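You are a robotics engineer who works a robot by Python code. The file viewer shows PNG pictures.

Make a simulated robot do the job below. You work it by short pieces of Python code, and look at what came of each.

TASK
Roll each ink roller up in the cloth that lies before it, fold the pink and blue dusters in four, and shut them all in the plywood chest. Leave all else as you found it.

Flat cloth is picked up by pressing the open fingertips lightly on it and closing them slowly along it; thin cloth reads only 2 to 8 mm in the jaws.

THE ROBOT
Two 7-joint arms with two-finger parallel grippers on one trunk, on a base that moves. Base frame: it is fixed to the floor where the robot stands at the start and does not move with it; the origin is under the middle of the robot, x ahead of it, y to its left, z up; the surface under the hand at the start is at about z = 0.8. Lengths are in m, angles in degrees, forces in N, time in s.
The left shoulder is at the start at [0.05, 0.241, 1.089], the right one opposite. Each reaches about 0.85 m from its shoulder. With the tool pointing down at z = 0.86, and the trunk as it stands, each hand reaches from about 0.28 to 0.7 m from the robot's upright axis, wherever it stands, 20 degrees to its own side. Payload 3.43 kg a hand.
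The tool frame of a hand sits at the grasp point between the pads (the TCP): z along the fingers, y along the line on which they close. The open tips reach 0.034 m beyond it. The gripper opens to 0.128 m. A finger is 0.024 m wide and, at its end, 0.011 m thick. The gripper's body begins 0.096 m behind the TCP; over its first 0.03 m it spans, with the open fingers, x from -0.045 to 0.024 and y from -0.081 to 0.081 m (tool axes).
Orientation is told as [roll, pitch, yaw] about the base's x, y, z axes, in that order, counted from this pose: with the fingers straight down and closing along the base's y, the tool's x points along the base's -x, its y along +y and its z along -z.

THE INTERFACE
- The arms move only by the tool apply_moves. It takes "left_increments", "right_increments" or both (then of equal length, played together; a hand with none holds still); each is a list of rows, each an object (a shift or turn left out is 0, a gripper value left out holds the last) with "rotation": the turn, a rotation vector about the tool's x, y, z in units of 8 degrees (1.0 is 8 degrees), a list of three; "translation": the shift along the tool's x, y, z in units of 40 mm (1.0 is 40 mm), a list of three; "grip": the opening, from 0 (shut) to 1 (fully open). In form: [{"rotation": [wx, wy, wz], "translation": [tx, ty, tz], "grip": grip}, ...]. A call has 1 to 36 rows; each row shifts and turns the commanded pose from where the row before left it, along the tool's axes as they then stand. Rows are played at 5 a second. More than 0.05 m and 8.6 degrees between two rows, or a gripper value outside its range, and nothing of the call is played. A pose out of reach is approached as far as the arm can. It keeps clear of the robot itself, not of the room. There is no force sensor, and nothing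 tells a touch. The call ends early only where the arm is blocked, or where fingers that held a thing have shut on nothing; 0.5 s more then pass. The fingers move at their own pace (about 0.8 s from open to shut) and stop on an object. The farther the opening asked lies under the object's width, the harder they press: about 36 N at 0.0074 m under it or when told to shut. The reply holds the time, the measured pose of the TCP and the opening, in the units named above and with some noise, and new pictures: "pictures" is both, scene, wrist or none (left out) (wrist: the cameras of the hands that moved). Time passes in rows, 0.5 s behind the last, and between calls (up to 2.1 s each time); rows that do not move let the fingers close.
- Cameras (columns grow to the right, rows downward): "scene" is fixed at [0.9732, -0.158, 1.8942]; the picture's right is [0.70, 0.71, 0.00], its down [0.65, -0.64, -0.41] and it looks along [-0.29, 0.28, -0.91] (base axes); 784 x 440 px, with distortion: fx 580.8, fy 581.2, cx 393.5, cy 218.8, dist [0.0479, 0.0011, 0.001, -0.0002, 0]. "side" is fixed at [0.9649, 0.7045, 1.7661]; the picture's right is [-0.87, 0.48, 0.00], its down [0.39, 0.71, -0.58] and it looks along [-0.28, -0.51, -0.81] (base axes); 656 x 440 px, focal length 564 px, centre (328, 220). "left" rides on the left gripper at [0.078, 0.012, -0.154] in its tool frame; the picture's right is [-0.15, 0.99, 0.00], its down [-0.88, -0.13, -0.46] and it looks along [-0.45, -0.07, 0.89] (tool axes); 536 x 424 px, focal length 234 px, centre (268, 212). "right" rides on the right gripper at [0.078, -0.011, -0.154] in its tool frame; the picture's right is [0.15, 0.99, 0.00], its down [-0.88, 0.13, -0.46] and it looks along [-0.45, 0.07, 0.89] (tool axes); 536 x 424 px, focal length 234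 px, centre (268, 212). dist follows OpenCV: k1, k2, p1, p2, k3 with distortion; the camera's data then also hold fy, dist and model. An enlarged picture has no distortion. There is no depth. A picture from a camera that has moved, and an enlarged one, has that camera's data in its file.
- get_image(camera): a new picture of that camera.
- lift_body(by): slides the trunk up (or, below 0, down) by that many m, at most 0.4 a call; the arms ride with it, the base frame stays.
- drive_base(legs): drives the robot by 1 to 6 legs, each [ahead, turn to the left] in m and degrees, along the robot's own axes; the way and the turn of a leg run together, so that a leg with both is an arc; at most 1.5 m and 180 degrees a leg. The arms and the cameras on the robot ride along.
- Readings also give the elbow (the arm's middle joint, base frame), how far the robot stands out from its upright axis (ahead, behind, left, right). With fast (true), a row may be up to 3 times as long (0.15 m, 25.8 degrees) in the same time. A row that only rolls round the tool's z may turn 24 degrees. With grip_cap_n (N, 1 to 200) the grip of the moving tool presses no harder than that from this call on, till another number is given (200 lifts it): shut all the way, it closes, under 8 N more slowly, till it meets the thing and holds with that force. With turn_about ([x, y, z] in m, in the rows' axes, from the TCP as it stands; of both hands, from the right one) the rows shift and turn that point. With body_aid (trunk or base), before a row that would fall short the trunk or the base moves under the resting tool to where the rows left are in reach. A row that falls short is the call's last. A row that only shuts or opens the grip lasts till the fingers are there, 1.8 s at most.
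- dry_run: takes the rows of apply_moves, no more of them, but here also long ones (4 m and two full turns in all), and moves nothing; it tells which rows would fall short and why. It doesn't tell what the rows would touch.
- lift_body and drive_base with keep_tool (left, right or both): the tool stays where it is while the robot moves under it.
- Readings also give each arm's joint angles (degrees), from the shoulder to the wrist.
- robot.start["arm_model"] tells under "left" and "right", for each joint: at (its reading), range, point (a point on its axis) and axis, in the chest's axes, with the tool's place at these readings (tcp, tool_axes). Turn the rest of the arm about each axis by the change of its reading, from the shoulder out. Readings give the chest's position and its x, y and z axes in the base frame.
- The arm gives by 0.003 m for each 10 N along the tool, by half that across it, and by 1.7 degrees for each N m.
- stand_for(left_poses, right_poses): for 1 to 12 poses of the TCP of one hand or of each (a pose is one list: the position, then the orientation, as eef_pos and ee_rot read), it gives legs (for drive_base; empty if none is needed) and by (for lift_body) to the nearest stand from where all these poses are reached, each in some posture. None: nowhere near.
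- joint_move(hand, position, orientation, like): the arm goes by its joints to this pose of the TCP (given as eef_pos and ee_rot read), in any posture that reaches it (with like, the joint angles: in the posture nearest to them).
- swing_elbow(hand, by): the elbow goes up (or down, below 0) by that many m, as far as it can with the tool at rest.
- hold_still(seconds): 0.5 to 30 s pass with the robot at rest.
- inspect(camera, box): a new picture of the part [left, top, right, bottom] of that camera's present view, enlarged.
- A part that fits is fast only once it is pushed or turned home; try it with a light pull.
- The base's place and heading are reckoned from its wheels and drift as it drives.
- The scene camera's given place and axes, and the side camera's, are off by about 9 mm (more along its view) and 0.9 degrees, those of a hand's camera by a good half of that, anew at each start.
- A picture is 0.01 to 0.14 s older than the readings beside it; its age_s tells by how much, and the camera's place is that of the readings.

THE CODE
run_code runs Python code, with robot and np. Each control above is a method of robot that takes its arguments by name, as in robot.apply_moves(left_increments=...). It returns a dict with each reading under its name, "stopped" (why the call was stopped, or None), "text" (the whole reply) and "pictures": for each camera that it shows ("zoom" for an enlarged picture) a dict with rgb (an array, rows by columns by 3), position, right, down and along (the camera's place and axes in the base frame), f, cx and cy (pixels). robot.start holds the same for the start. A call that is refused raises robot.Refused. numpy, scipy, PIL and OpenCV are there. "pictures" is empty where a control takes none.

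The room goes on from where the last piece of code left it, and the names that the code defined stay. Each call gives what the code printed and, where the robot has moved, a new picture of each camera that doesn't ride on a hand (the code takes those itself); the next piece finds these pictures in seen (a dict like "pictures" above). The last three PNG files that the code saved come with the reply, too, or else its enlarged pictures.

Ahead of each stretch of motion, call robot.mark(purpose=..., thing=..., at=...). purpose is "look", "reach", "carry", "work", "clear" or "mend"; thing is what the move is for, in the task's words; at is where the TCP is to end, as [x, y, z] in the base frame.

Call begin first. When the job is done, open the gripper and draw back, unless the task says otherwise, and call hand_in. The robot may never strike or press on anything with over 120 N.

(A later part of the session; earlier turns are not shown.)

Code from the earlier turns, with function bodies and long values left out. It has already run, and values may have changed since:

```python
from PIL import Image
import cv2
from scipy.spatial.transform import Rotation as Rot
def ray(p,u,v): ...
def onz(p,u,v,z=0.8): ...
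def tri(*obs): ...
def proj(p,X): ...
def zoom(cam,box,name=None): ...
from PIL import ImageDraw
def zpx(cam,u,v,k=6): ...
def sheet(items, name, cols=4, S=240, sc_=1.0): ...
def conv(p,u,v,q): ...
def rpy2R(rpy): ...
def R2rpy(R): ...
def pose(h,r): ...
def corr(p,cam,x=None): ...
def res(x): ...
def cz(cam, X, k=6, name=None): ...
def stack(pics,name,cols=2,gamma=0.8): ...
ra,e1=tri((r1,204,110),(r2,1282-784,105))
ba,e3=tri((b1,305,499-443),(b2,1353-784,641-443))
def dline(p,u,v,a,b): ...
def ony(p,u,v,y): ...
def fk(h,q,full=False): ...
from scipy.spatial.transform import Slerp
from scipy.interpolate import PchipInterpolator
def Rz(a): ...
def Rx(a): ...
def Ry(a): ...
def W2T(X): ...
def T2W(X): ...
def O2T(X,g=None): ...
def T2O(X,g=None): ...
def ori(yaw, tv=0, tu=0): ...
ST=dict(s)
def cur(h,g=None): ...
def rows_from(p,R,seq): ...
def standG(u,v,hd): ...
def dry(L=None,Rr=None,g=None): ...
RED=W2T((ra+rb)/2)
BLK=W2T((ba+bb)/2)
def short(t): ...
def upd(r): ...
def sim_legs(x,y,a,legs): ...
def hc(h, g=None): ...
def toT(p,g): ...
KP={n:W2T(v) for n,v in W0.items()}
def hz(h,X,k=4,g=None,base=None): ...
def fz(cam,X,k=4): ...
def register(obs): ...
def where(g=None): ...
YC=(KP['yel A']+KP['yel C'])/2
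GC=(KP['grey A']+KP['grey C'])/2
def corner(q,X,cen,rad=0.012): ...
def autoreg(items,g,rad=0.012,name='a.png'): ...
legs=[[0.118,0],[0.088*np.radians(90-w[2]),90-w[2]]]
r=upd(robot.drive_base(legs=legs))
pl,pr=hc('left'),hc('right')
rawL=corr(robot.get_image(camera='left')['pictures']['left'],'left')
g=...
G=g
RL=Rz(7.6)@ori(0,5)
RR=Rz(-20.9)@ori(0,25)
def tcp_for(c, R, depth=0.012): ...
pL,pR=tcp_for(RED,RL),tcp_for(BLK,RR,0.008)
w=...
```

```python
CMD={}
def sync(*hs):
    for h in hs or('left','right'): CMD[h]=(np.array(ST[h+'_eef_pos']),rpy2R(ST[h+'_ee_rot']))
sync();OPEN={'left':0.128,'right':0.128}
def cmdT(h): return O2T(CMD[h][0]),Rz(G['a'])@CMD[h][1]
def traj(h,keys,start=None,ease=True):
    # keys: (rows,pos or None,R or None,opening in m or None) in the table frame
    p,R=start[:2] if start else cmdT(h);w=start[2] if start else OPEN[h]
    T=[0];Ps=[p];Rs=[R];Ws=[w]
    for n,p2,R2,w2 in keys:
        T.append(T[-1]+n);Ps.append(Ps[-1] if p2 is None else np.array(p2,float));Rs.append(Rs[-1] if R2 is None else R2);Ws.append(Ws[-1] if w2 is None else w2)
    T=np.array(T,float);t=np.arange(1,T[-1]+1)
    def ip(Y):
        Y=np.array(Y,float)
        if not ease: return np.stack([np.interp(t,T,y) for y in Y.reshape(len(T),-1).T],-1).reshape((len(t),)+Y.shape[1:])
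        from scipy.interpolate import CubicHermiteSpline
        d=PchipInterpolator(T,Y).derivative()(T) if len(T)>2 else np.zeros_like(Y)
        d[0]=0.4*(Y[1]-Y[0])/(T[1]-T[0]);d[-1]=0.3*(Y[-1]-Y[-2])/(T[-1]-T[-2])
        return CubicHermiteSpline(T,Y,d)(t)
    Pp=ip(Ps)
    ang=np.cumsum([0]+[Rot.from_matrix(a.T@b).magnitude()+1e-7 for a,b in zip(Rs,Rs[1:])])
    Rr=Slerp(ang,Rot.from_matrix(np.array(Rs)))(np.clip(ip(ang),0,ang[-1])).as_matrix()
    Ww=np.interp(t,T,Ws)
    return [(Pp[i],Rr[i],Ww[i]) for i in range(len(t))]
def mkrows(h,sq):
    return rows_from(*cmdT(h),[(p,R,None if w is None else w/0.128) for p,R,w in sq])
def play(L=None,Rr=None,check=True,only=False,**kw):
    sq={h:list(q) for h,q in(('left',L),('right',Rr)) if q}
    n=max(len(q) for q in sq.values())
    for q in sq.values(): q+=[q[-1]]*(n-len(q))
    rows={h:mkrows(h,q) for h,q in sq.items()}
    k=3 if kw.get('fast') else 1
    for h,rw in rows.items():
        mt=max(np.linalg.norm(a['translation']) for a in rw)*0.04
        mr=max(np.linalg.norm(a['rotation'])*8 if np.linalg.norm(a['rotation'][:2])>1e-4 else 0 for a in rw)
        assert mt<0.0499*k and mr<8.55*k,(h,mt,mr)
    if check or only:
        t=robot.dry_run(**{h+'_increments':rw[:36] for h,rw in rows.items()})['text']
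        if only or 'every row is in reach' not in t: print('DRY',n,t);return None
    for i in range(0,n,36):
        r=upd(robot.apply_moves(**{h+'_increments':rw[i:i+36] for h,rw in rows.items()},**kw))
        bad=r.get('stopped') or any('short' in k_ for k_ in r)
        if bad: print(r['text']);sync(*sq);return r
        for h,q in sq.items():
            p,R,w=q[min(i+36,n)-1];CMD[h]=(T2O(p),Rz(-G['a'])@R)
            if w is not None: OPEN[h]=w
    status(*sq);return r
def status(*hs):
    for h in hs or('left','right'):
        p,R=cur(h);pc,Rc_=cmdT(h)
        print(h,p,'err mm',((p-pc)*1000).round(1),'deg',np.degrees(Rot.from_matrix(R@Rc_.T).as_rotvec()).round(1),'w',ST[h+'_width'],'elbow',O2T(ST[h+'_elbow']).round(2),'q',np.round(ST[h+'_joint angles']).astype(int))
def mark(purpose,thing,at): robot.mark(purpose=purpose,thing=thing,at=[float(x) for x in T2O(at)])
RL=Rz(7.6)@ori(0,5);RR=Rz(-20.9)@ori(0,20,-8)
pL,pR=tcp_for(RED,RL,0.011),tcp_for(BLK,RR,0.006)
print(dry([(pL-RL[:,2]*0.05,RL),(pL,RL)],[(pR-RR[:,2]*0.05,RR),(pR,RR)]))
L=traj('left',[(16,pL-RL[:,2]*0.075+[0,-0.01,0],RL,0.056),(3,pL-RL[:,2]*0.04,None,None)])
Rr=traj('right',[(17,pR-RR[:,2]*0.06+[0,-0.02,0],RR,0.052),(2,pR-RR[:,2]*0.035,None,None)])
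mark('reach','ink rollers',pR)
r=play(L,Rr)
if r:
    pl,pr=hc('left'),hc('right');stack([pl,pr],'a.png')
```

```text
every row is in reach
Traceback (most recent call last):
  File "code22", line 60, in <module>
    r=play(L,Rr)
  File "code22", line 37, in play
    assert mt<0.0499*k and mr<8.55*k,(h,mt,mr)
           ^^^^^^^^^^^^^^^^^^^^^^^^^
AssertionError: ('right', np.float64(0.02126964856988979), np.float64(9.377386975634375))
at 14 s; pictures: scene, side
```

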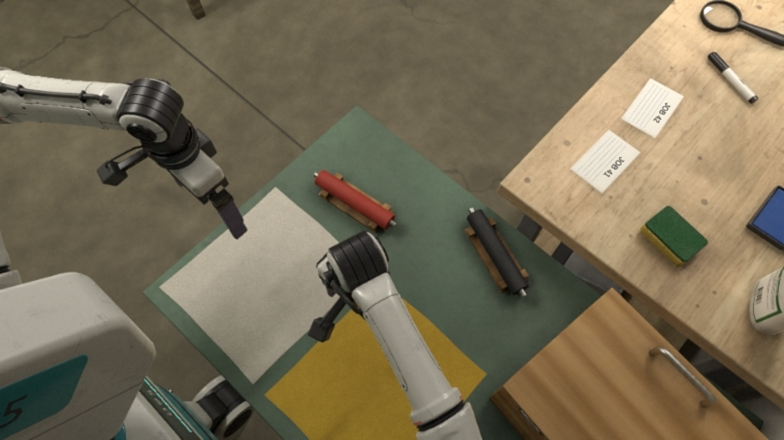

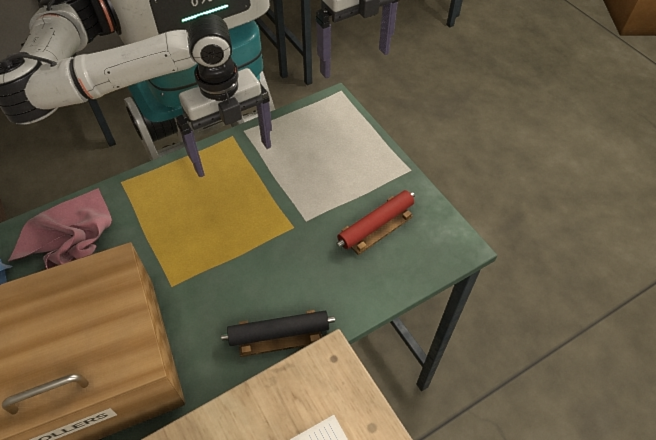

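```python
L=traj('left',[(19,pL-RL[:,2]*0.075+[0,-0.01,0],RL,0.056),(3,pL-RL[:,2]*0.04,None,None)])
Rr=traj('right',[(20,pR-RR[:,2]*0.06+[0,-0.02,0],RR,0.052),(2,pR-RR[:,2]*0.035,None,None)])
mark('reach','ink rollers',pR)
r=play(L,Rr)
if r:
    pl,pr=hc('left'),hc('right');stack([pl,pr],'a.png')
```

```text
left [0.1711 0.4087 0.8899] err mm [-0.4 -0.4  0.5] deg [ 0.  -0.3  0.2] w 0.0557 elbow [-0.    0.15  1.14] q [ 101   15 -105   57  102  -82  -42]
right [0.4552 0.5002 0.8851] err mm [-0.4 -0.7 -0.1] deg [-0.1  0.2  0.1] w 0.0523 elbow [0.6  0.15 1.1 ] q [ 93  14 -94  46 -98  72 -34]
at 18 s; pictures: scene, side, a.png
```

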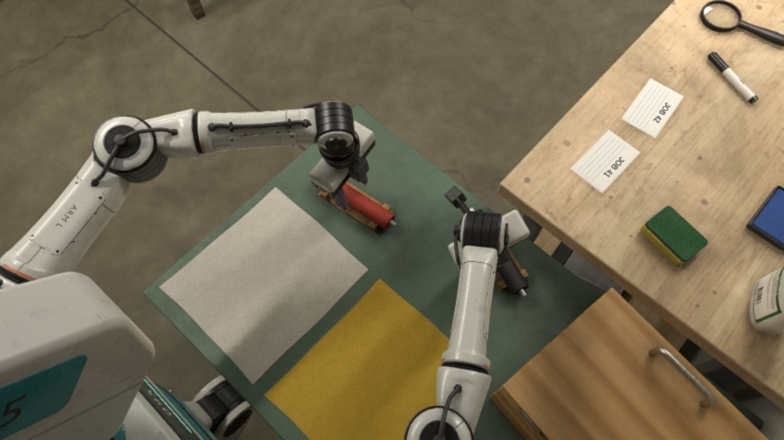

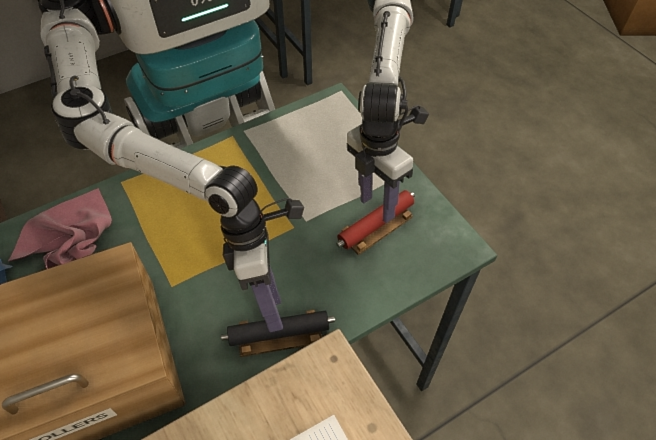

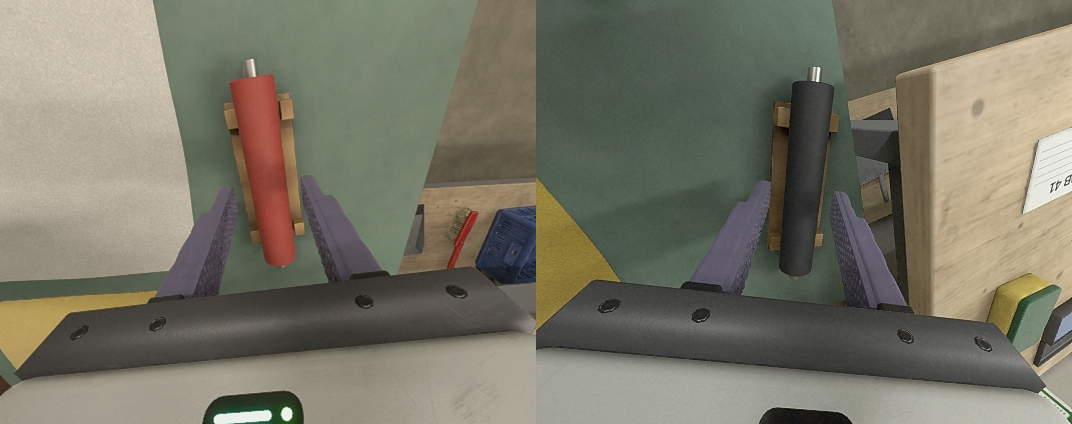

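```python
print(proj(pl,W2T(ra)),proj(pr,W2T(ba)))
L=traj('left',[(4,pL,None,None)]);Rr=traj('right',[(4,pR,None,None)])
L+=[(pL,RL,0.056),(pL,RL,0.026),(pL,RL,0.026)];Rr+=[(pR,RR,0.052),(pR,RR,0.026),(pR,RR,0.026)]
mark('reach','ink rollers',pR)
r=play(L,Rr)
if r and 0.03<ST['left_width']<0.04 and 0.03<ST['right_width']<0.04:
    mark('carry','ink rollers',[0.453,0.30,0.89])
    L=traj('left',[(4,pL+[0,-0.003,0.04],None,None),(8,[0.154,0.33,0.895],ori(0),None)])
    Rr=traj('right',[(4,pR+[0,-0.008,0.04],None,None),(8,[0.453,0.33,0.895],ori(0,0,-8),None)])
    r=play(L,Rr)
pl,pr=hc('left'),hc('right');stack([pl,pr],'a.png')
```

```text
[[248.7274  57.7121]] [[278.6866  66.9192]]
left [0.1703 0.4116 0.8497] err mm [-0.7 -0.8  0.2] deg [-0.1 -0.2  0.2] w 0.0353 elbow [-0.    0.15  1.12] q [  97   15 -105   56  100  -79  -42]
right [0.456  0.5136 0.8527] err mm [ 0.5 -0.1  0. ] deg [-0.2  0.1  0.1] w 0.036 elbow [0.58 0.15 1.09] q [ 90  10 -94  38 -98  68 -38]
left [0.1539 0.3297 0.8952] err mm [-0.1 -0.3  0.2] deg [-0.1  0.1  0.4] w 0.0353 elbow [-0.06  0.12  1.15] q [ 104   27 -104   79  104  -85  -39]
right [0.4531 0.3302 0.8947] err mm [ 0.1  0.2 -0.3] deg [-0.2 -0.1  0.1] w 0.0355 elbow [0.69 0.11 1.11] q [ 95  33 -90  81 -81  88 -43]
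at 23 s; pictures: scene, side, a.png
```

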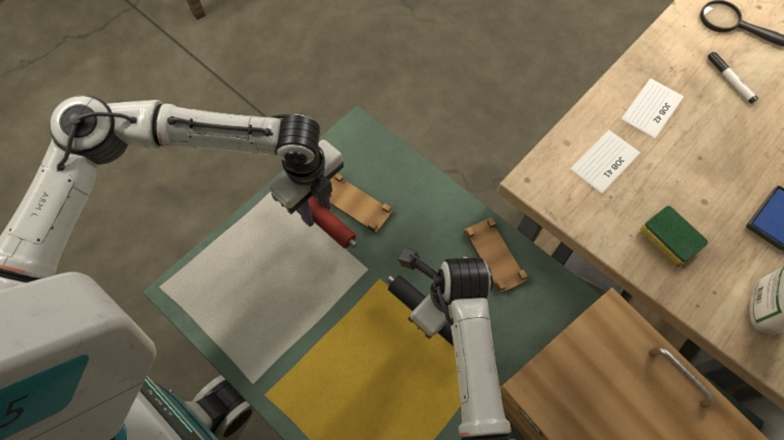

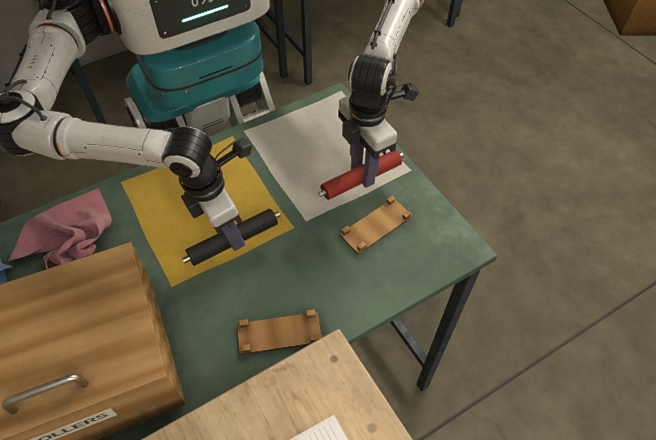

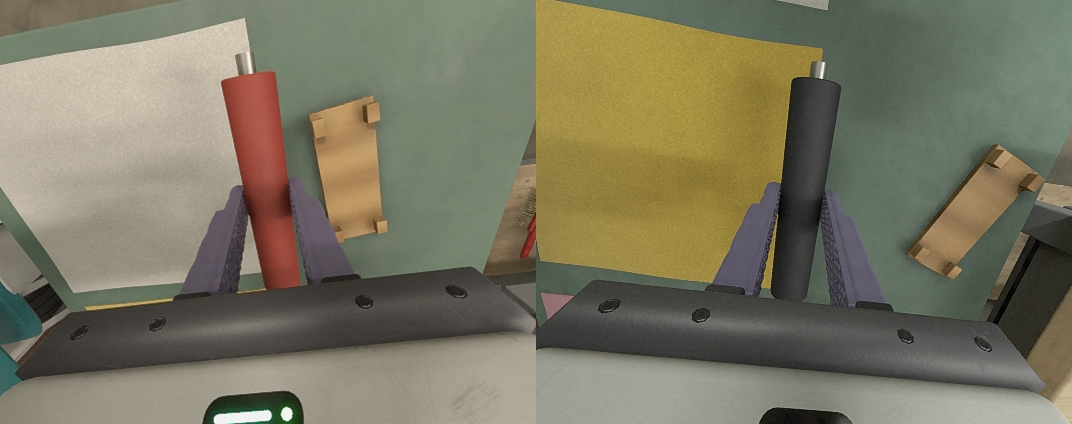

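```python
import re
def sh(t): return re.sub(r'; (another|with body|no clear|it does)[^)]*','',t)[:260]
for vb in(-0.27,-0.30,-0.33):
  g=standG(0.30,vb,90);print('---',vb)
  for uc in(0.154,0.453):
    for hw in (0.08,0.09):
      sq=lambda u:[([u,0.12,0.9],ori(0)),([u,0.05,0.835],ori(0)),([u,0.1,0.88],ori(0,-10)),([u,0.17,0.88],ori(0,-20)),([u,0.19,0.86],ori(0,-30))]
      print(uc,hw,'pinch',sh(dry(sq(uc-hw),sq(uc+hw),g)))
  for tv in (45,55):
      sq=lambda u:[([u,0.15,0.9],ori(0)),([u,0.13,0.88],ori(-90,20)),([u,0.13,0.86],ori(-90,tv)),([u,0.26,0.84],ori(-90,tv)),([u,0.4,0.84],ori(-90,tv))]
      print(tv,'L',sh(dry(L=sq(0.154),g=g)))
      print(tv,'R',sh(dry(Rr=sq(0.453),g=g)))
a1=fz('side',[0.154,0.33,0.87],4);a2=fz('side',[0.453,0.33,0.87],4);stack([a1,a2],'a.png')
```

```text
--- -0.27
0.154 0.08 pinch right hand would fall short: row 5 (row 5: the arm would meet the robot's body; short by 0.005 m and 2.0 degrees)
0.154 0.09 pinch every row is in reach
0.453 0.08 pinch left hand would fall short: row 5 (row 5: the arm would meet the robot's body; short by 0.009 m and 3.0 degrees)
0.453 0.09 pinch left hand would fall short: row 5 (row 5: the arm would meet the robot's body; short by 0.005 m and 2.0 degrees)
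45 L left hand would fall short: row 3 (row 3: joint 4 at its end (1 is at the shoulder); short by 0.004 m and 5.0 degrees)
45 R right hand would fall short: row 3 (row 3: joint 4 at its end (1 is at the shoulder); short by 0.005 m and 7.0 degrees)
55 L left hand would fall short: row 3 (row 3: joint 4 at its end (1 is at the shoulder); short by 0.008 m and 15.0 degrees)
55 R right hand would fall short: row 3 (row 3: joint 4 at its end (1 is at the shoulder); short by 0.01 m and 17.0 degrees)
--- -0.3
0.154 0.08 pinch right hand would fall short: row 5 (row 5: the arm would meet the robot's body; short by 0.02 m and 7.0 degrees)
0.154 0.09 pinch right hand would fall short: row 5 (row 5: the arm is stretched; short by 0.015 m and 5.0 degrees)
0.453 0.08 pinch left hand would fall short: row 5 (row 5: the arm would meet the robot's body; short by 0.023 m and 8.0 degrees)
0.453 0.09 pinch left hand would fall short: row 5 (row 5: the arm would meet the robot's body; short by 0.02 m and 7.0 degrees)
45 L every row is in reach
45 R every row is in reach
55 L every row is in reach
55 R every row is in reach
--- -0.33
0.154 0.08 pinch right hand would fall short: row 4, 5 (row 4: the arm would meet the robot's body; short by 0.007 m and 1.0 degrees)
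0.154 0.09 pinch right hand would fall short: row 4, 5 (row 4: the arm would meet the robot's body; short by 0.003 m and 0.0 degrees)
0.453 0.08 pinch left hand would fall short: row 4, 5 (row 4: the arm would meet the robot's body; short by 0.013 m and 2.0 degrees)
0.453 0.09 pinch left hand would fall short: row 4, 5 (row 4: the arm would meet the robot's body; short by 0.007 m and 1.0 degrees)
45 L every row is in reach
45 R every row is in reach
55 L every row is in reach
55 R every row is in reach
at 23 s; pictures: scene, side, a.png
```

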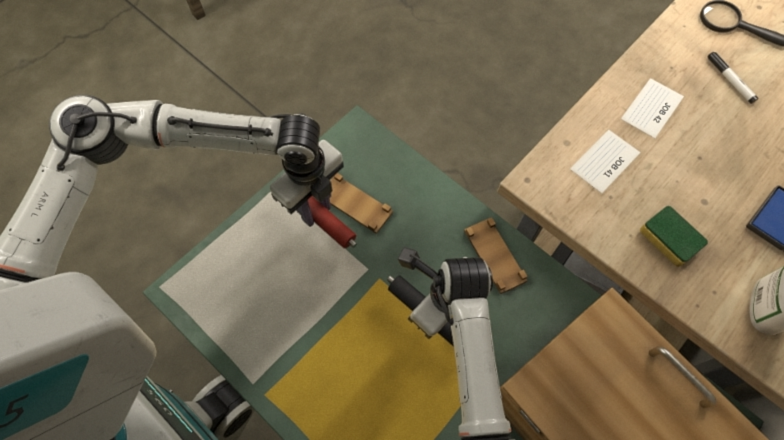

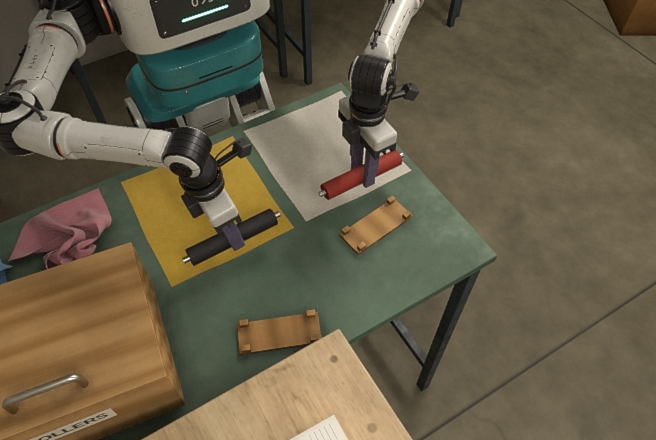

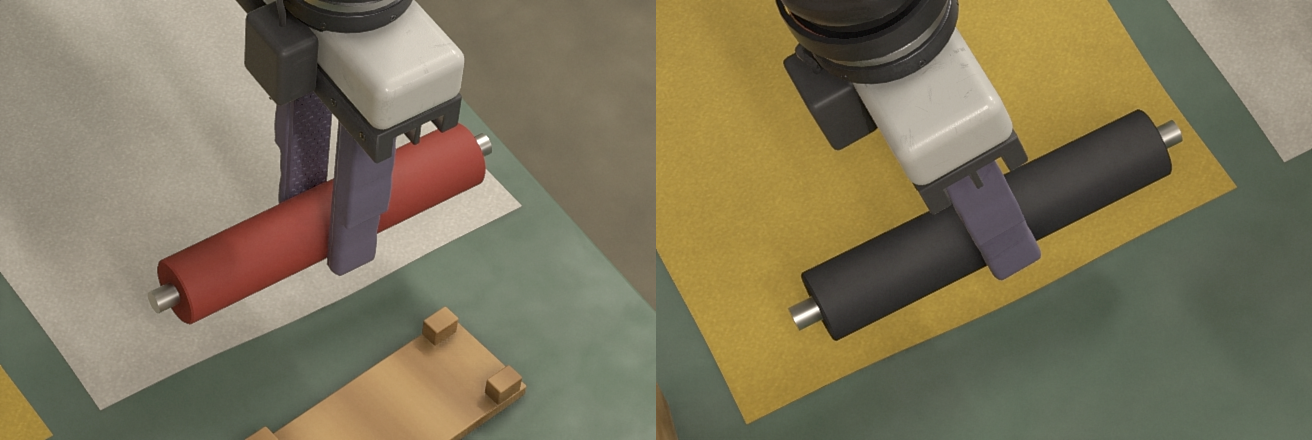

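```python
pa=tri((a1,490,143),(pl,244,56));pb=tri((a2,1178-656,130),(pr,820-536,64));print(pa,pb)
print('far ends',onz(a1,154,301,0.872),onz(a2,794-656,319,0.867))
mark('carry','ink rollers',[0.453,0.235,0.895])
r=upd(robot.drive_base(legs=[[-0.095,0]]));print(r['text'],where());sync()
pl,pr=hc('left'),hc('right');stack([pl,pr],'b.png')
for h,p in(('left',pl),('right',pr)):
    for n in KP:
        if n[:3] in('gre','yel'): print(h,n,proj(p,KP[n])[0].round())
```

```text
(array([0.0543, 0.3304, 0.8733]), [0.002162590784017027, 0.002162590784016957]) (array([0.3478, 0.3283, 0.8673]), [0.0008971420886145924, 0.0008971420886146608])
far ends [0.2571 0.3306 0.872 ] [0.5505 0.332  0.867 ]
clock: 24.7
left_eef_pos: [0.4995, -0.037, 0.8952]
left_ee_rot: [-0.1, 0.1, 4.8]
left_width: 0.0353
left_joint angles: [104.4, 26.7, -104.5, 79.3, 104.1, -84.9, -39.1]
left_elbow: [0.298, -0.258, 1.154]
right_eef_pos: [0.7975, -0.0131, 0.895]
right_ee_rot: [-0.2, 7.9, 4.6]
right_width: 0.0355
right_joint angles: [94.6, 33.1, -89.7, 80.7, -81.2, 87.7, -42.5]
right_elbow: [1.053, -0.21, 1.11]
trunk travel left (down, up): [-0.259, 0.142]
robot x, y, heading: [0.683, -0.5596, 94.2]
stands out: [0.6, 0.28, 0.43, 0.46]
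chest position: [0.685, -0.558, 1.0878]
chest axes: [[-0.0749, 0.9972, -0.0003], [-0.9972, -0.0749, 0.0], [0.0, 0.0003, 1.0]] [ 0.2957 -0.3029 89.6728]
left grey A [15. 57.]
left grey B [366.  -7.]
left grey C [357. 262.]
left grey D [138. 285.]
left yel A [147. 300.]
left yel B [357. 278.]
left yel C [353. 386.]
left yel D [199. 397.]
right grey A [ -45. -822.]
right grey B [ 564. -571.]
right grey C [397.  30.]
right grey D [ 48. -42.]
right yel A [55.  2.]
right yel B [388.  67.]
right yel C [323. 299.]
right yel D [ 86. 270.]
at 25 s; pictures: scene, side, b.png
```

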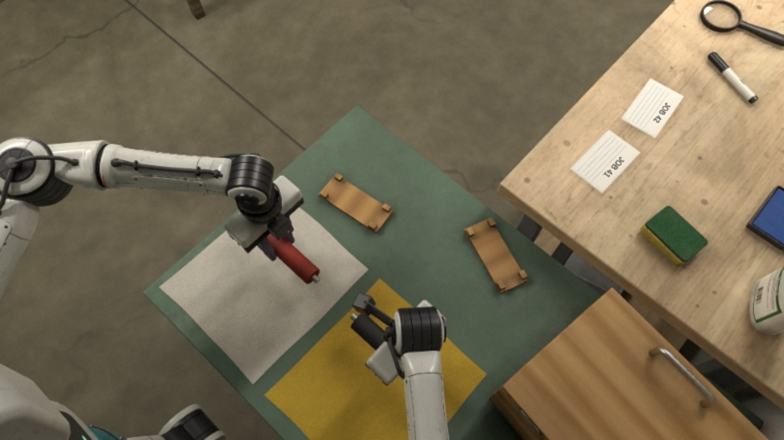

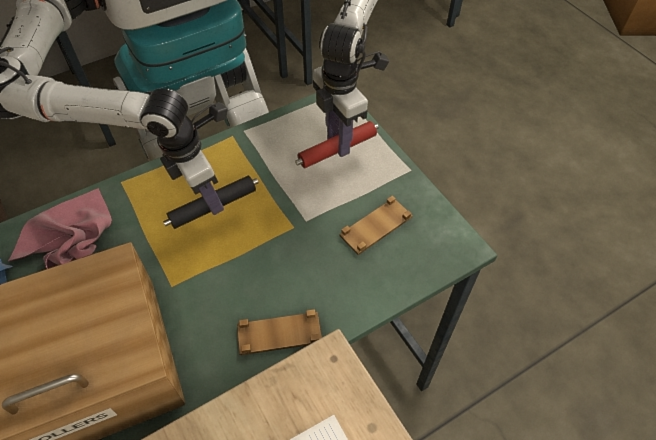

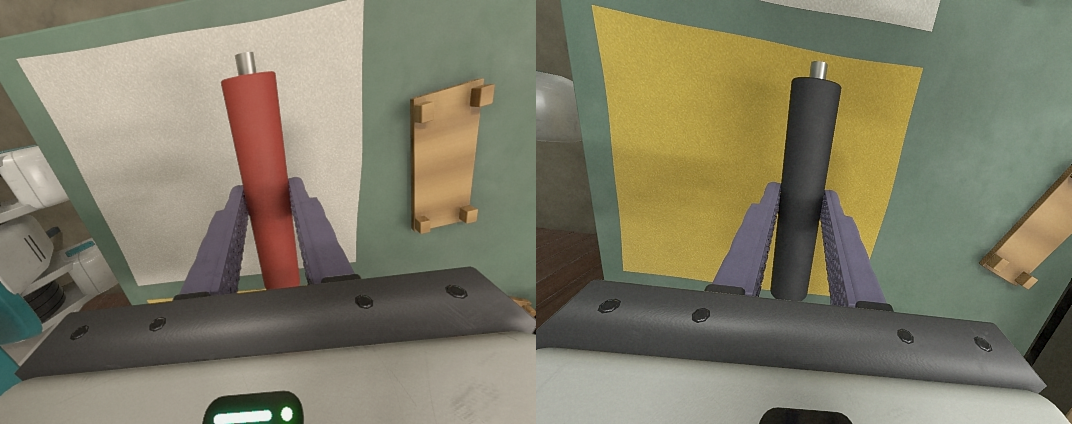

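```python
g=autoreg([('left','grey A'),('left','grey D'),('right','yel A'),('right','yel B'),('right','yel D'),('right','grey C')],G);print(g,where(g))
G=g
tL=np.array([0.153,0.137,0.8425]);tR=np.array([0.457,0.138,0.8475])
RL=ori(0);RR=ori(0,0,-8)
L=traj('left',[(6,tL+[0,0.005,0.02],RL,None),(4,tL,None,None)]);Rr=traj('right',[(6,tR+[0,0.005,0.02],RR,None),(4,tR,None,None)])
mark('carry','ink rollers',tL)
r=play(L,Rr)
mark('clear','ink rollers',tL+[0,0,0.045])
L=[(tL,RL,0.038),(tL,RL,0.046),(tL,RL,0.052)];Rr=[(tR,RR,0.038),(tR,RR,0.046),(tR,RR,0.052)]
L+=traj('left',[(4,tL+[0,0,0.045],None,None)],start=L[-1]);Rr+=traj('right',[(4,tR+[0,0,0.045],None,None)],start=Rr[-1])
r=play(L,Rr)
pl,pr=hc('left'),hc('right');stack([pl,pr],'b.png')
```

```text
resid mm [ 0.6  0.3 -0.9 -0.2  0.8  0.3  0.2 -0.5 -0.7  0.6  0.1 -0.4]
{'a': np.float64(-4.596748120413205), 't': array([-0.342 ,  0.3097,  0.    ])} [ 0.294  -0.3029 89.6033]
left [0.1528 0.1366 0.8426] err mm [-0.2 -0.4  0.1] deg [-0.1 -0.   0.3] w 0.0353 elbow [-0.11  0.01  1.14] q [ 103   36 -108  106   98  -78  -22]
right [0.457  0.1373 0.8478] err mm [ 0.  -0.7  0.3] deg [-0.2 -0.1  0. ] w 0.0353 elbow [ 0.74 -0.02  1.09] q [ 91  45 -92 107 -86  82 -29]
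left [0.1532 0.1365 0.8875] err mm [ 0.2 -0.5 -0. ] deg [0.  0.  0.3] w 0.0523 elbow [-0.11  0.    1.16] q [ 107   37 -104  106  102  -82  -23]
right [0.457  0.1375 0.8928] err mm [ 0.  -0.5  0.3] deg [-0.1 -0.1  0. ] w 0.0523 elbow [ 0.74 -0.02  1.11] q [ 95  45 -88 107 -82  87 -28]
at 30 s; pictures: scene, side, a.png, b.png
```

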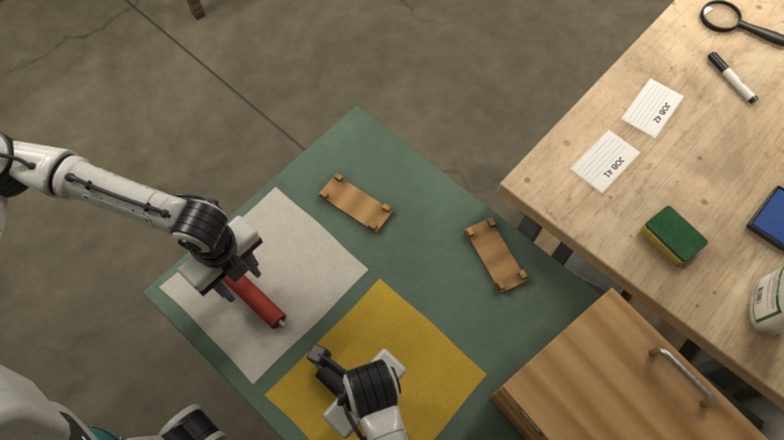

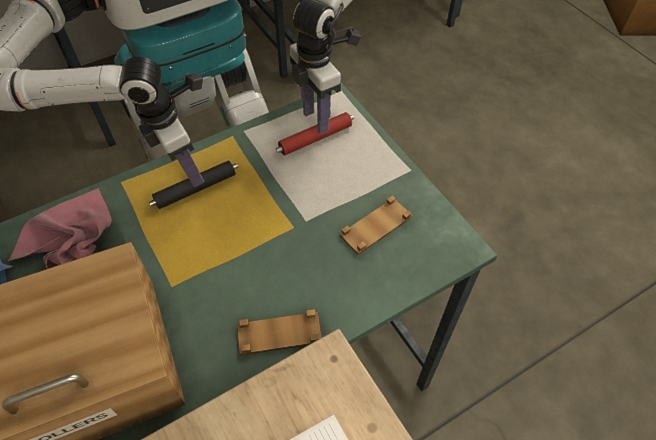

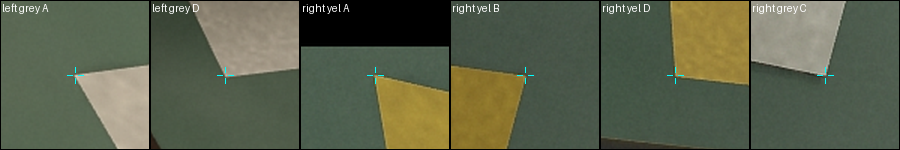

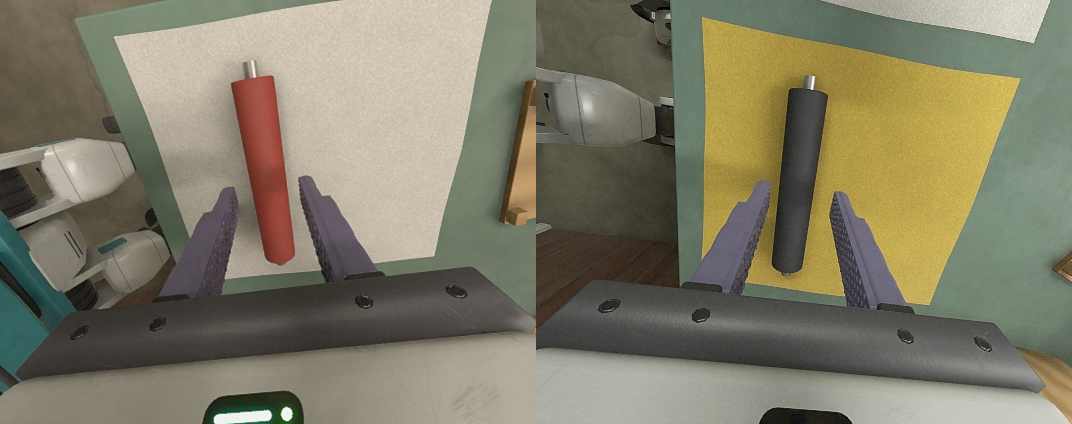

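```python
def top(p,u0,u1,v0,v1,z=0.8015,ppm=2000,grid=0.05,lab=True):
    Wd,H=int((u1-u0)*ppm),int((v1-v0)*ppm)
    U,V=np.meshgrid(u0+(np.arange(Wd)+.5)/ppm,v1-(np.arange(H)+.5)/ppm)
    X=np.stack([U.ravel(),V.ravel(),np.full(U.size,z)],1)
    uv=(proj(p,X)-0.5);uv[(X-p['position'])@p['along']<0.01]=-10
    uv=uv.reshape(H,Wd,2).astype(np.float32)
    im=Image.fromarray(cv2.remap(p['rgb'],uv[...,0],uv[...,1],cv2.INTER_CUBIC))
    if grid:
        d=ImageDraw.Draw(im)
        for u in np.arange(np.ceil(u0/grid-1e-9)*grid,u1,grid):
            for v in np.arange(np.ceil(v0/grid-1e-9)*grid,v1,grid):
                x,y=(u-u0)*ppm,(v1-v)*ppm;d.line([x-3,y,x+3,y],fill='cyan');d.line([x,y-3,x,y+3],fill='cyan')
            d.text(((u-u0)*ppm+2,2),f'{u:.2f}',fill='white')
        for v in np.arange(np.ceil(v0/grid-1e-9)*grid,v1,grid): d.text((2,(v1-v)*ppm-11),f'{v:.2f}',fill='white')
    return im
def edge_v(p,u,v0,v1,z=0.8015):
    vs=np.arange(v0,v1,0.0002);uv=proj(p,np.stack([np.full_like(vs,u),vs,np.full_like(vs,z)],1))-0.5
    c=cv2.remap(p['rgb'][...,0].astype(np.float32),uv[None,:,0].astype(np.float32),uv[None,:,1].astype(np.float32),cv2.INTER_LINEAR)[0]
    t=(c[:15].mean()+c[-15:].mean())/2;return vs[np.argmax(c>t)]
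sg=fz('side',[0.154,0.15,0.8],2.6);sy=fz('side',[0.453,0.15,0.8],2.6);sn=fz('scene',[0.154,0.15,0.8],2.2)
for u in(0.054,0.064,0.074,0.154,0.234,0.244,0.254): print(u,[round(edge_v(p,u,0.012,0.05),4) for p in(pl,sn)])
for u in(0.353,0.363,0.373,0.533,0.543,0.553): print(u,[round(edge_v(p,u,0.012,0.05),4) for p in(pr,sy)])
stack([top(pl,-0.02,0.32,-0.02,0.35,0.8195,1500),top(pr,0.28,0.62,-0.02,0.35,0.8195,1500)],'a.png')
```

```text
0.054 [np.float64(0.032), np.float64(0.0322)]
0.064 [np.float64(0.0326), np.float64(0.0328)]
0.074 [np.float64(0.0332), np.float64(0.0334)]
0.154 [np.float64(0.0324), np.float64(0.0328)]
0.234 [np.float64(0.012), np.float64(0.0324)]
0.244 [np.float64(0.012), np.float64(0.032)]
0.254 [np.float64(0.012), np.float64(0.0314)]
0.353 [np.float64(0.033), np.float64(0.0338)]
0.363 [np.float64(0.034), np.float64(0.0344)]
0.373 [np.float64(0.0342), np.float64(0.0354)]
0.533 [np.float64(0.012), np.float64(0.0342)]
0.543 [np.float64(0.0322), np.float64(0.0338)]
0.553 [np.float64(0.0322), np.float64(0.0332)]
at 30 s; pictures: a.png
```

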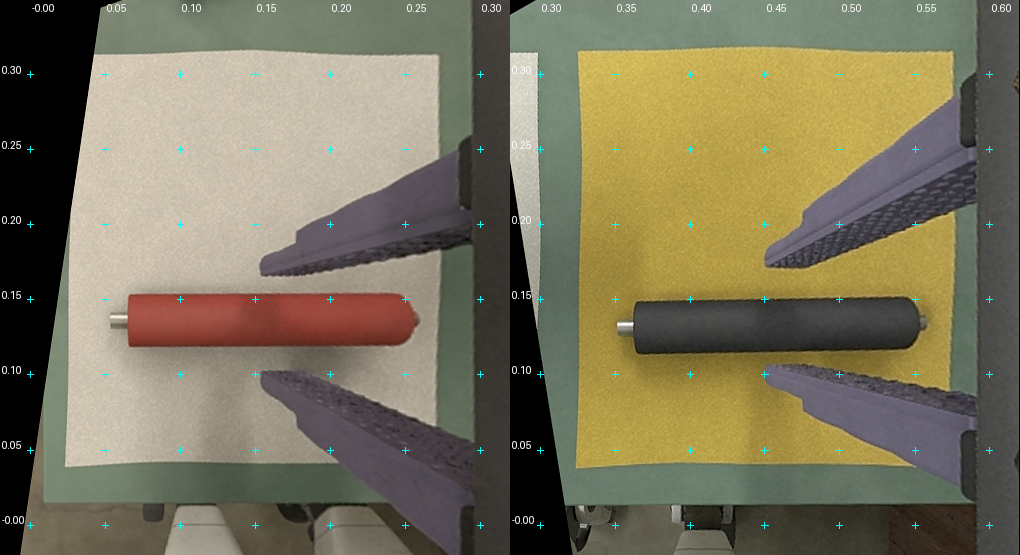

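```python
V=ori(0);w0=0.034
a=np.array([0.064,0.0575,0.8338]);b=np.array([0.244,0.0572,0.8338])
L=traj('left',[(10,a+[0,0.005,0.035],V,w0),(3,a+[0,0,0.006],None,None),(3,a,None,None)])
Rr=traj('right',[(10,b+[0.004,0.005,0.035],V,w0),(3,b+[0,0,0.006],None,None),(3,b,None,None)])
mark('reach','grey cloth',a)
r=play(L,Rr)
def look(X,k=3.5,name='a.png',hands=('left','right'),scene=True):
    global pl,pr,zs,zn
    ims=[]
    zs=fz('side',X,k);ims.append(zs)
    if scene: zn=fz('scene',X,k);ims.append(zn)
    if 'left' in hands: pl=hc('left');ims.append(pl)
    if 'right' in hands: pr=hc('right');ims.append(pr)
    stack(ims,name)
look([0.154,0.08,0.82])
```

```text
left [0.065  0.0563 0.8354] err mm [ 1.  -1.2  1.6] deg [0.1 0.1 0.3] w 0.0343 elbow [-0.2  -0.08  1.13] q [ 105   58 -111  127   91  -79  -22]
right [0.2436 0.0562 0.8353] err mm [-0.4 -1.   1.5] deg [ 0.1  0.2 -0.1] w 0.0324 elbow [0.54 0.06 1.1 ] q [ 93   4 -96  99 -88  84   4]
at 33 s; pictures: scene, side, a.png
```

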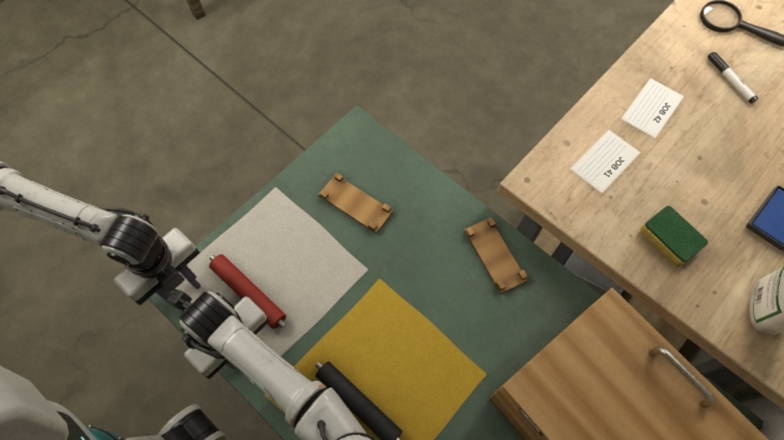

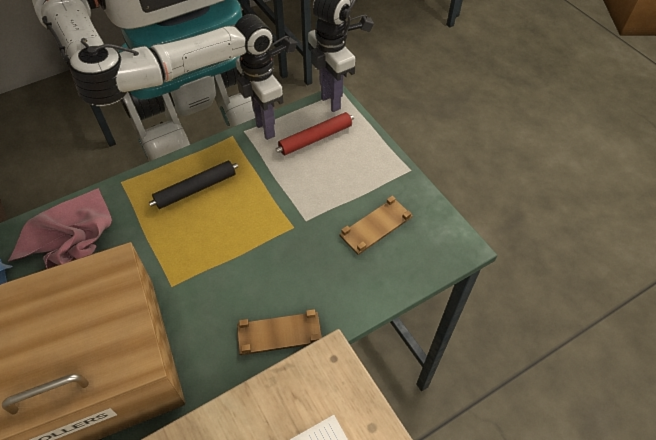

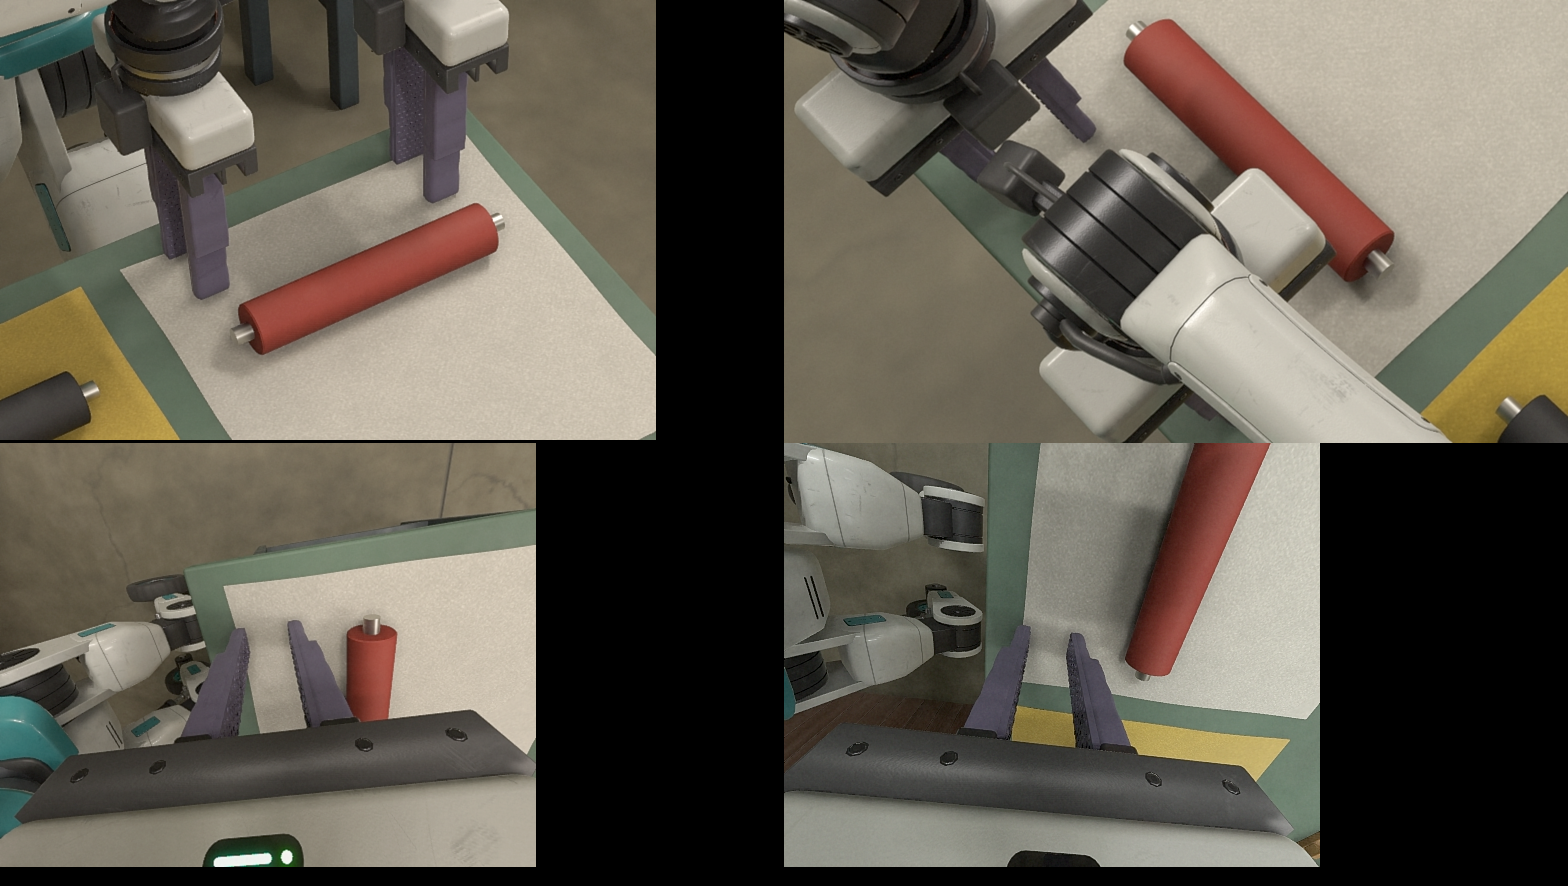

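```python
def closing(p,R,w0,dirv=None,comp=1.0,step=0.0055,lift=0.0):
    # slow pinch; dirv = unit vector toward the finger that is to stay put
    n=max(int(round((w0-0.012)/step)),1);ws=list(np.linspace(w0,0.012,n+1)[1:])+[0,0,0]
    done=[0]+[w0-w for w in ws[:n]]+[w0-0.006,w0-0.003]
    d=np.zeros(3) if dirv is None else np.array(dirv,float)
    return [(np.array(p)+d*comp*dn/2+[0,0,lift*dn/w0],R,w) for w,dn in zip(ws,done)]
mark('work','grey cloth',a+[0,0.015,0])
r=play(closing(a,V,w0,[0,1,0]),closing(b,V,w0,[0,1,0]))
look([0.154,0.08,0.82])
```

```text
left [0.0646 0.0717 0.8354] err mm [ 0.6 -1.3  1.6] deg [-0.1 -0.1 -0.2] w 0.0019 elbow [-0.19 -0.07  1.13] q [ 105   57 -111  124   92  -79  -25]
right [0.2436 0.0711 0.8354] err mm [-0.4 -1.6  1.6] deg [0.3 0.1 0.1] w 0.0019 elbow [0.54 0.06 1.1 ] q [ 93   4 -96  96 -88  84   1]
at 36 s; pictures: scene, side, a.png
```

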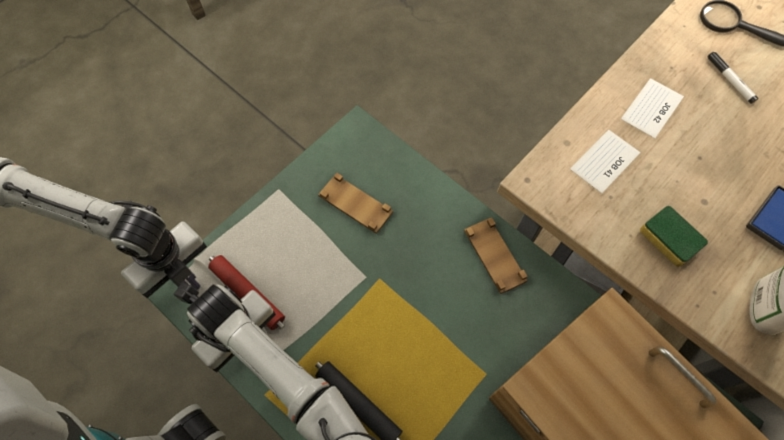

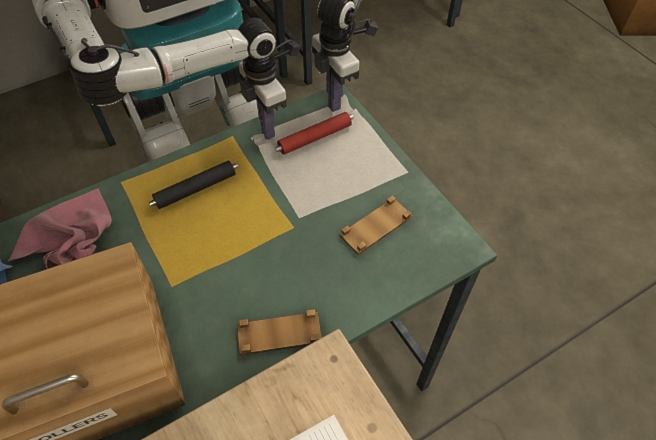

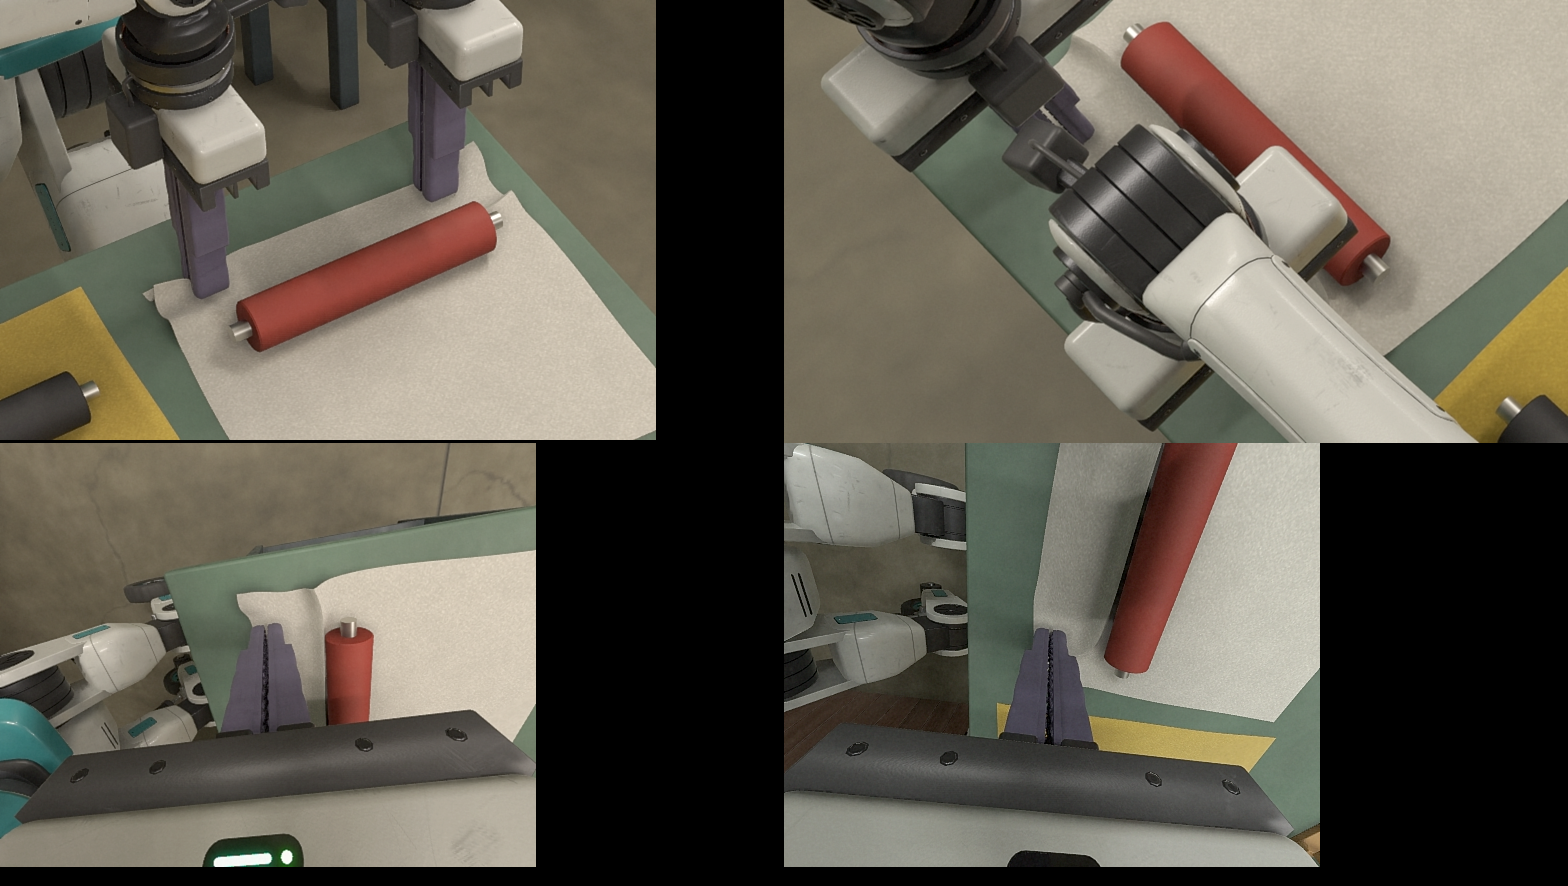

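```python
z1=hz('left',[0.05,0.09,0.81],3,base=pl);z2=hz('right',[0.22,0.09,0.81],3,base=pr)
z3=fz('side',[0.05,0.09,0.81],6);z4=fz('side',[0.25,0.09,0.81],6)
stack([z1,z2,z3,z4],'a.png',gamma=1.1)
sn=fz('scene',[0.154,0.17,0.8],2.0);sg=fz('side',[0.154,0.17,0.8],2.4)
stack([top(sn,-0.02,0.32,-0.02,0.35,ppm=1500),top(sg,-0.02,0.32,-0.02,0.35,ppm=1500)],'b.png',gamma=1)
```

```text
at 36 s; pictures: a.png, b.png
```

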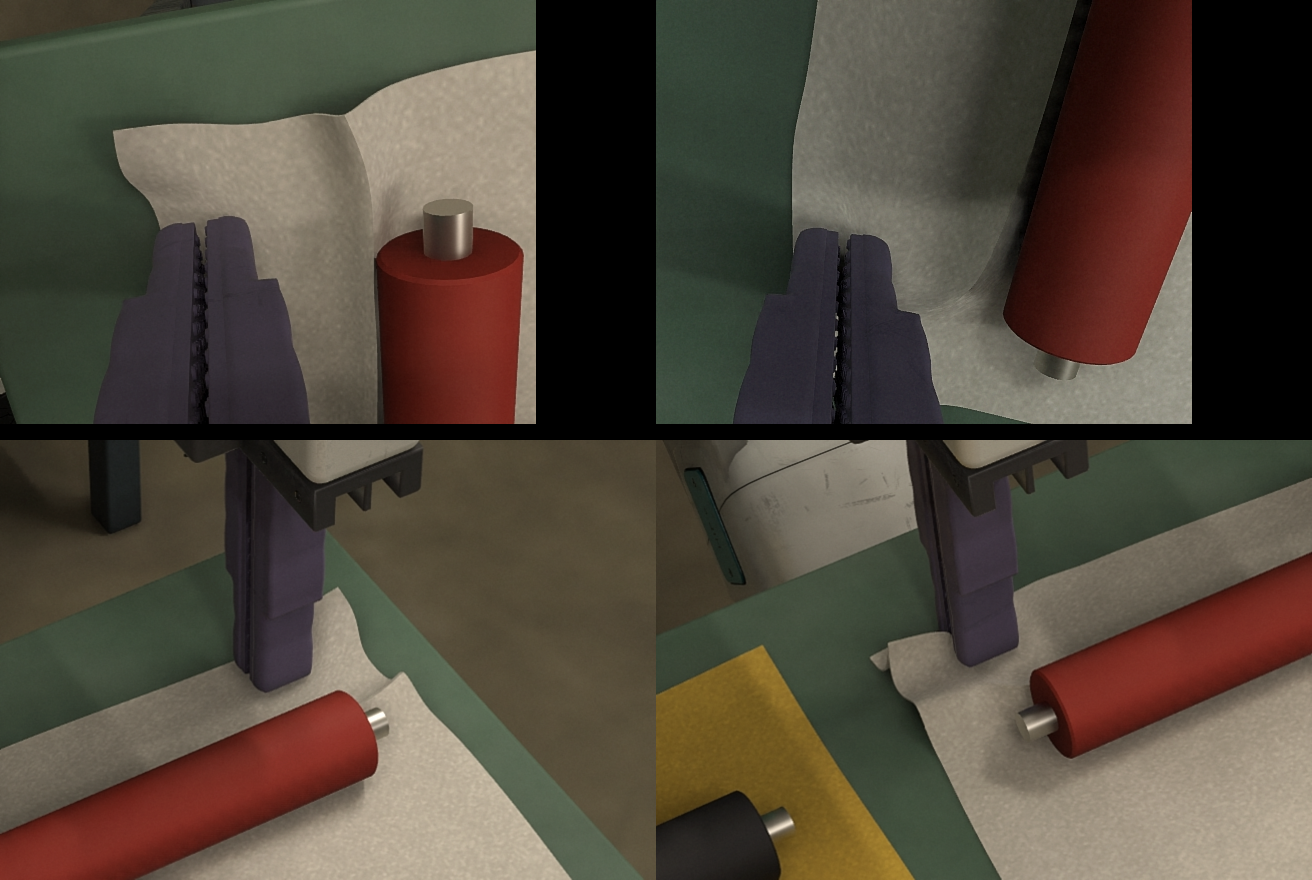

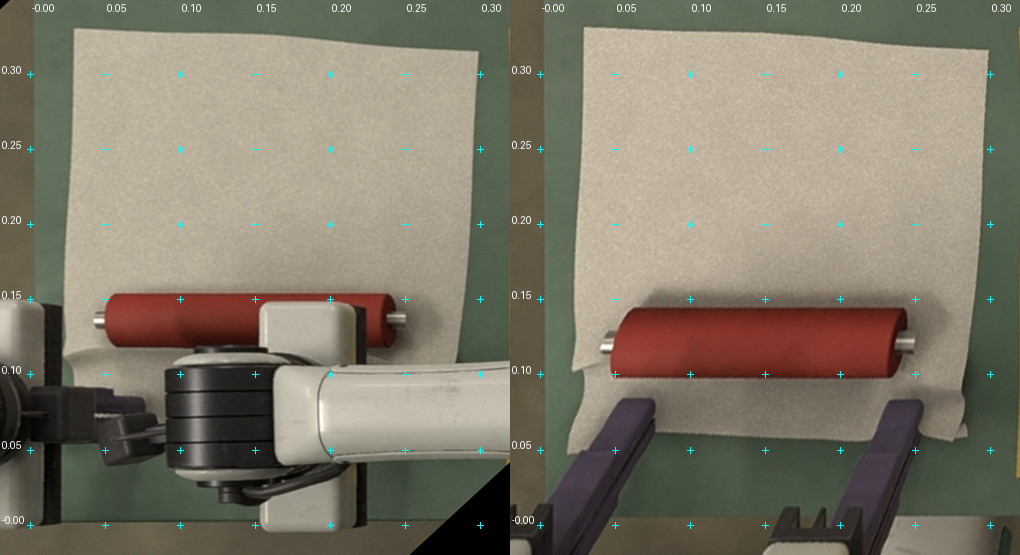

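```python
a1_,b1_=cmdT('left')[0],cmdT('right')[0]
mark('work','grey cloth',a1_+[0,0.004,0.025])
r=play(traj('left',[(4,a1_+[0,0.003,0.025],None,None)]),traj('right',[(4,b1_+[0,0.003,0.025],None,None)]))
look([0.154,0.08,0.82])
```

```text
left [0.0644 0.0749 0.8598] err mm [ 0.4 -1.1  1. ] deg [-0.2 -0.1 -0.2] w 0.0 elbow [-0.19 -0.07  1.14] q [ 107   57 -108  123   96  -82  -26]
right [0.2443 0.0748 0.8589] err mm [ 0.3 -0.9  0.1] deg [0.3 0.  0. ] w 0.0019 elbow [0.54 0.06 1.11] q [ 95   5 -94  96 -86  86   0]
at 37 s; pictures: scene, side, a.png
```

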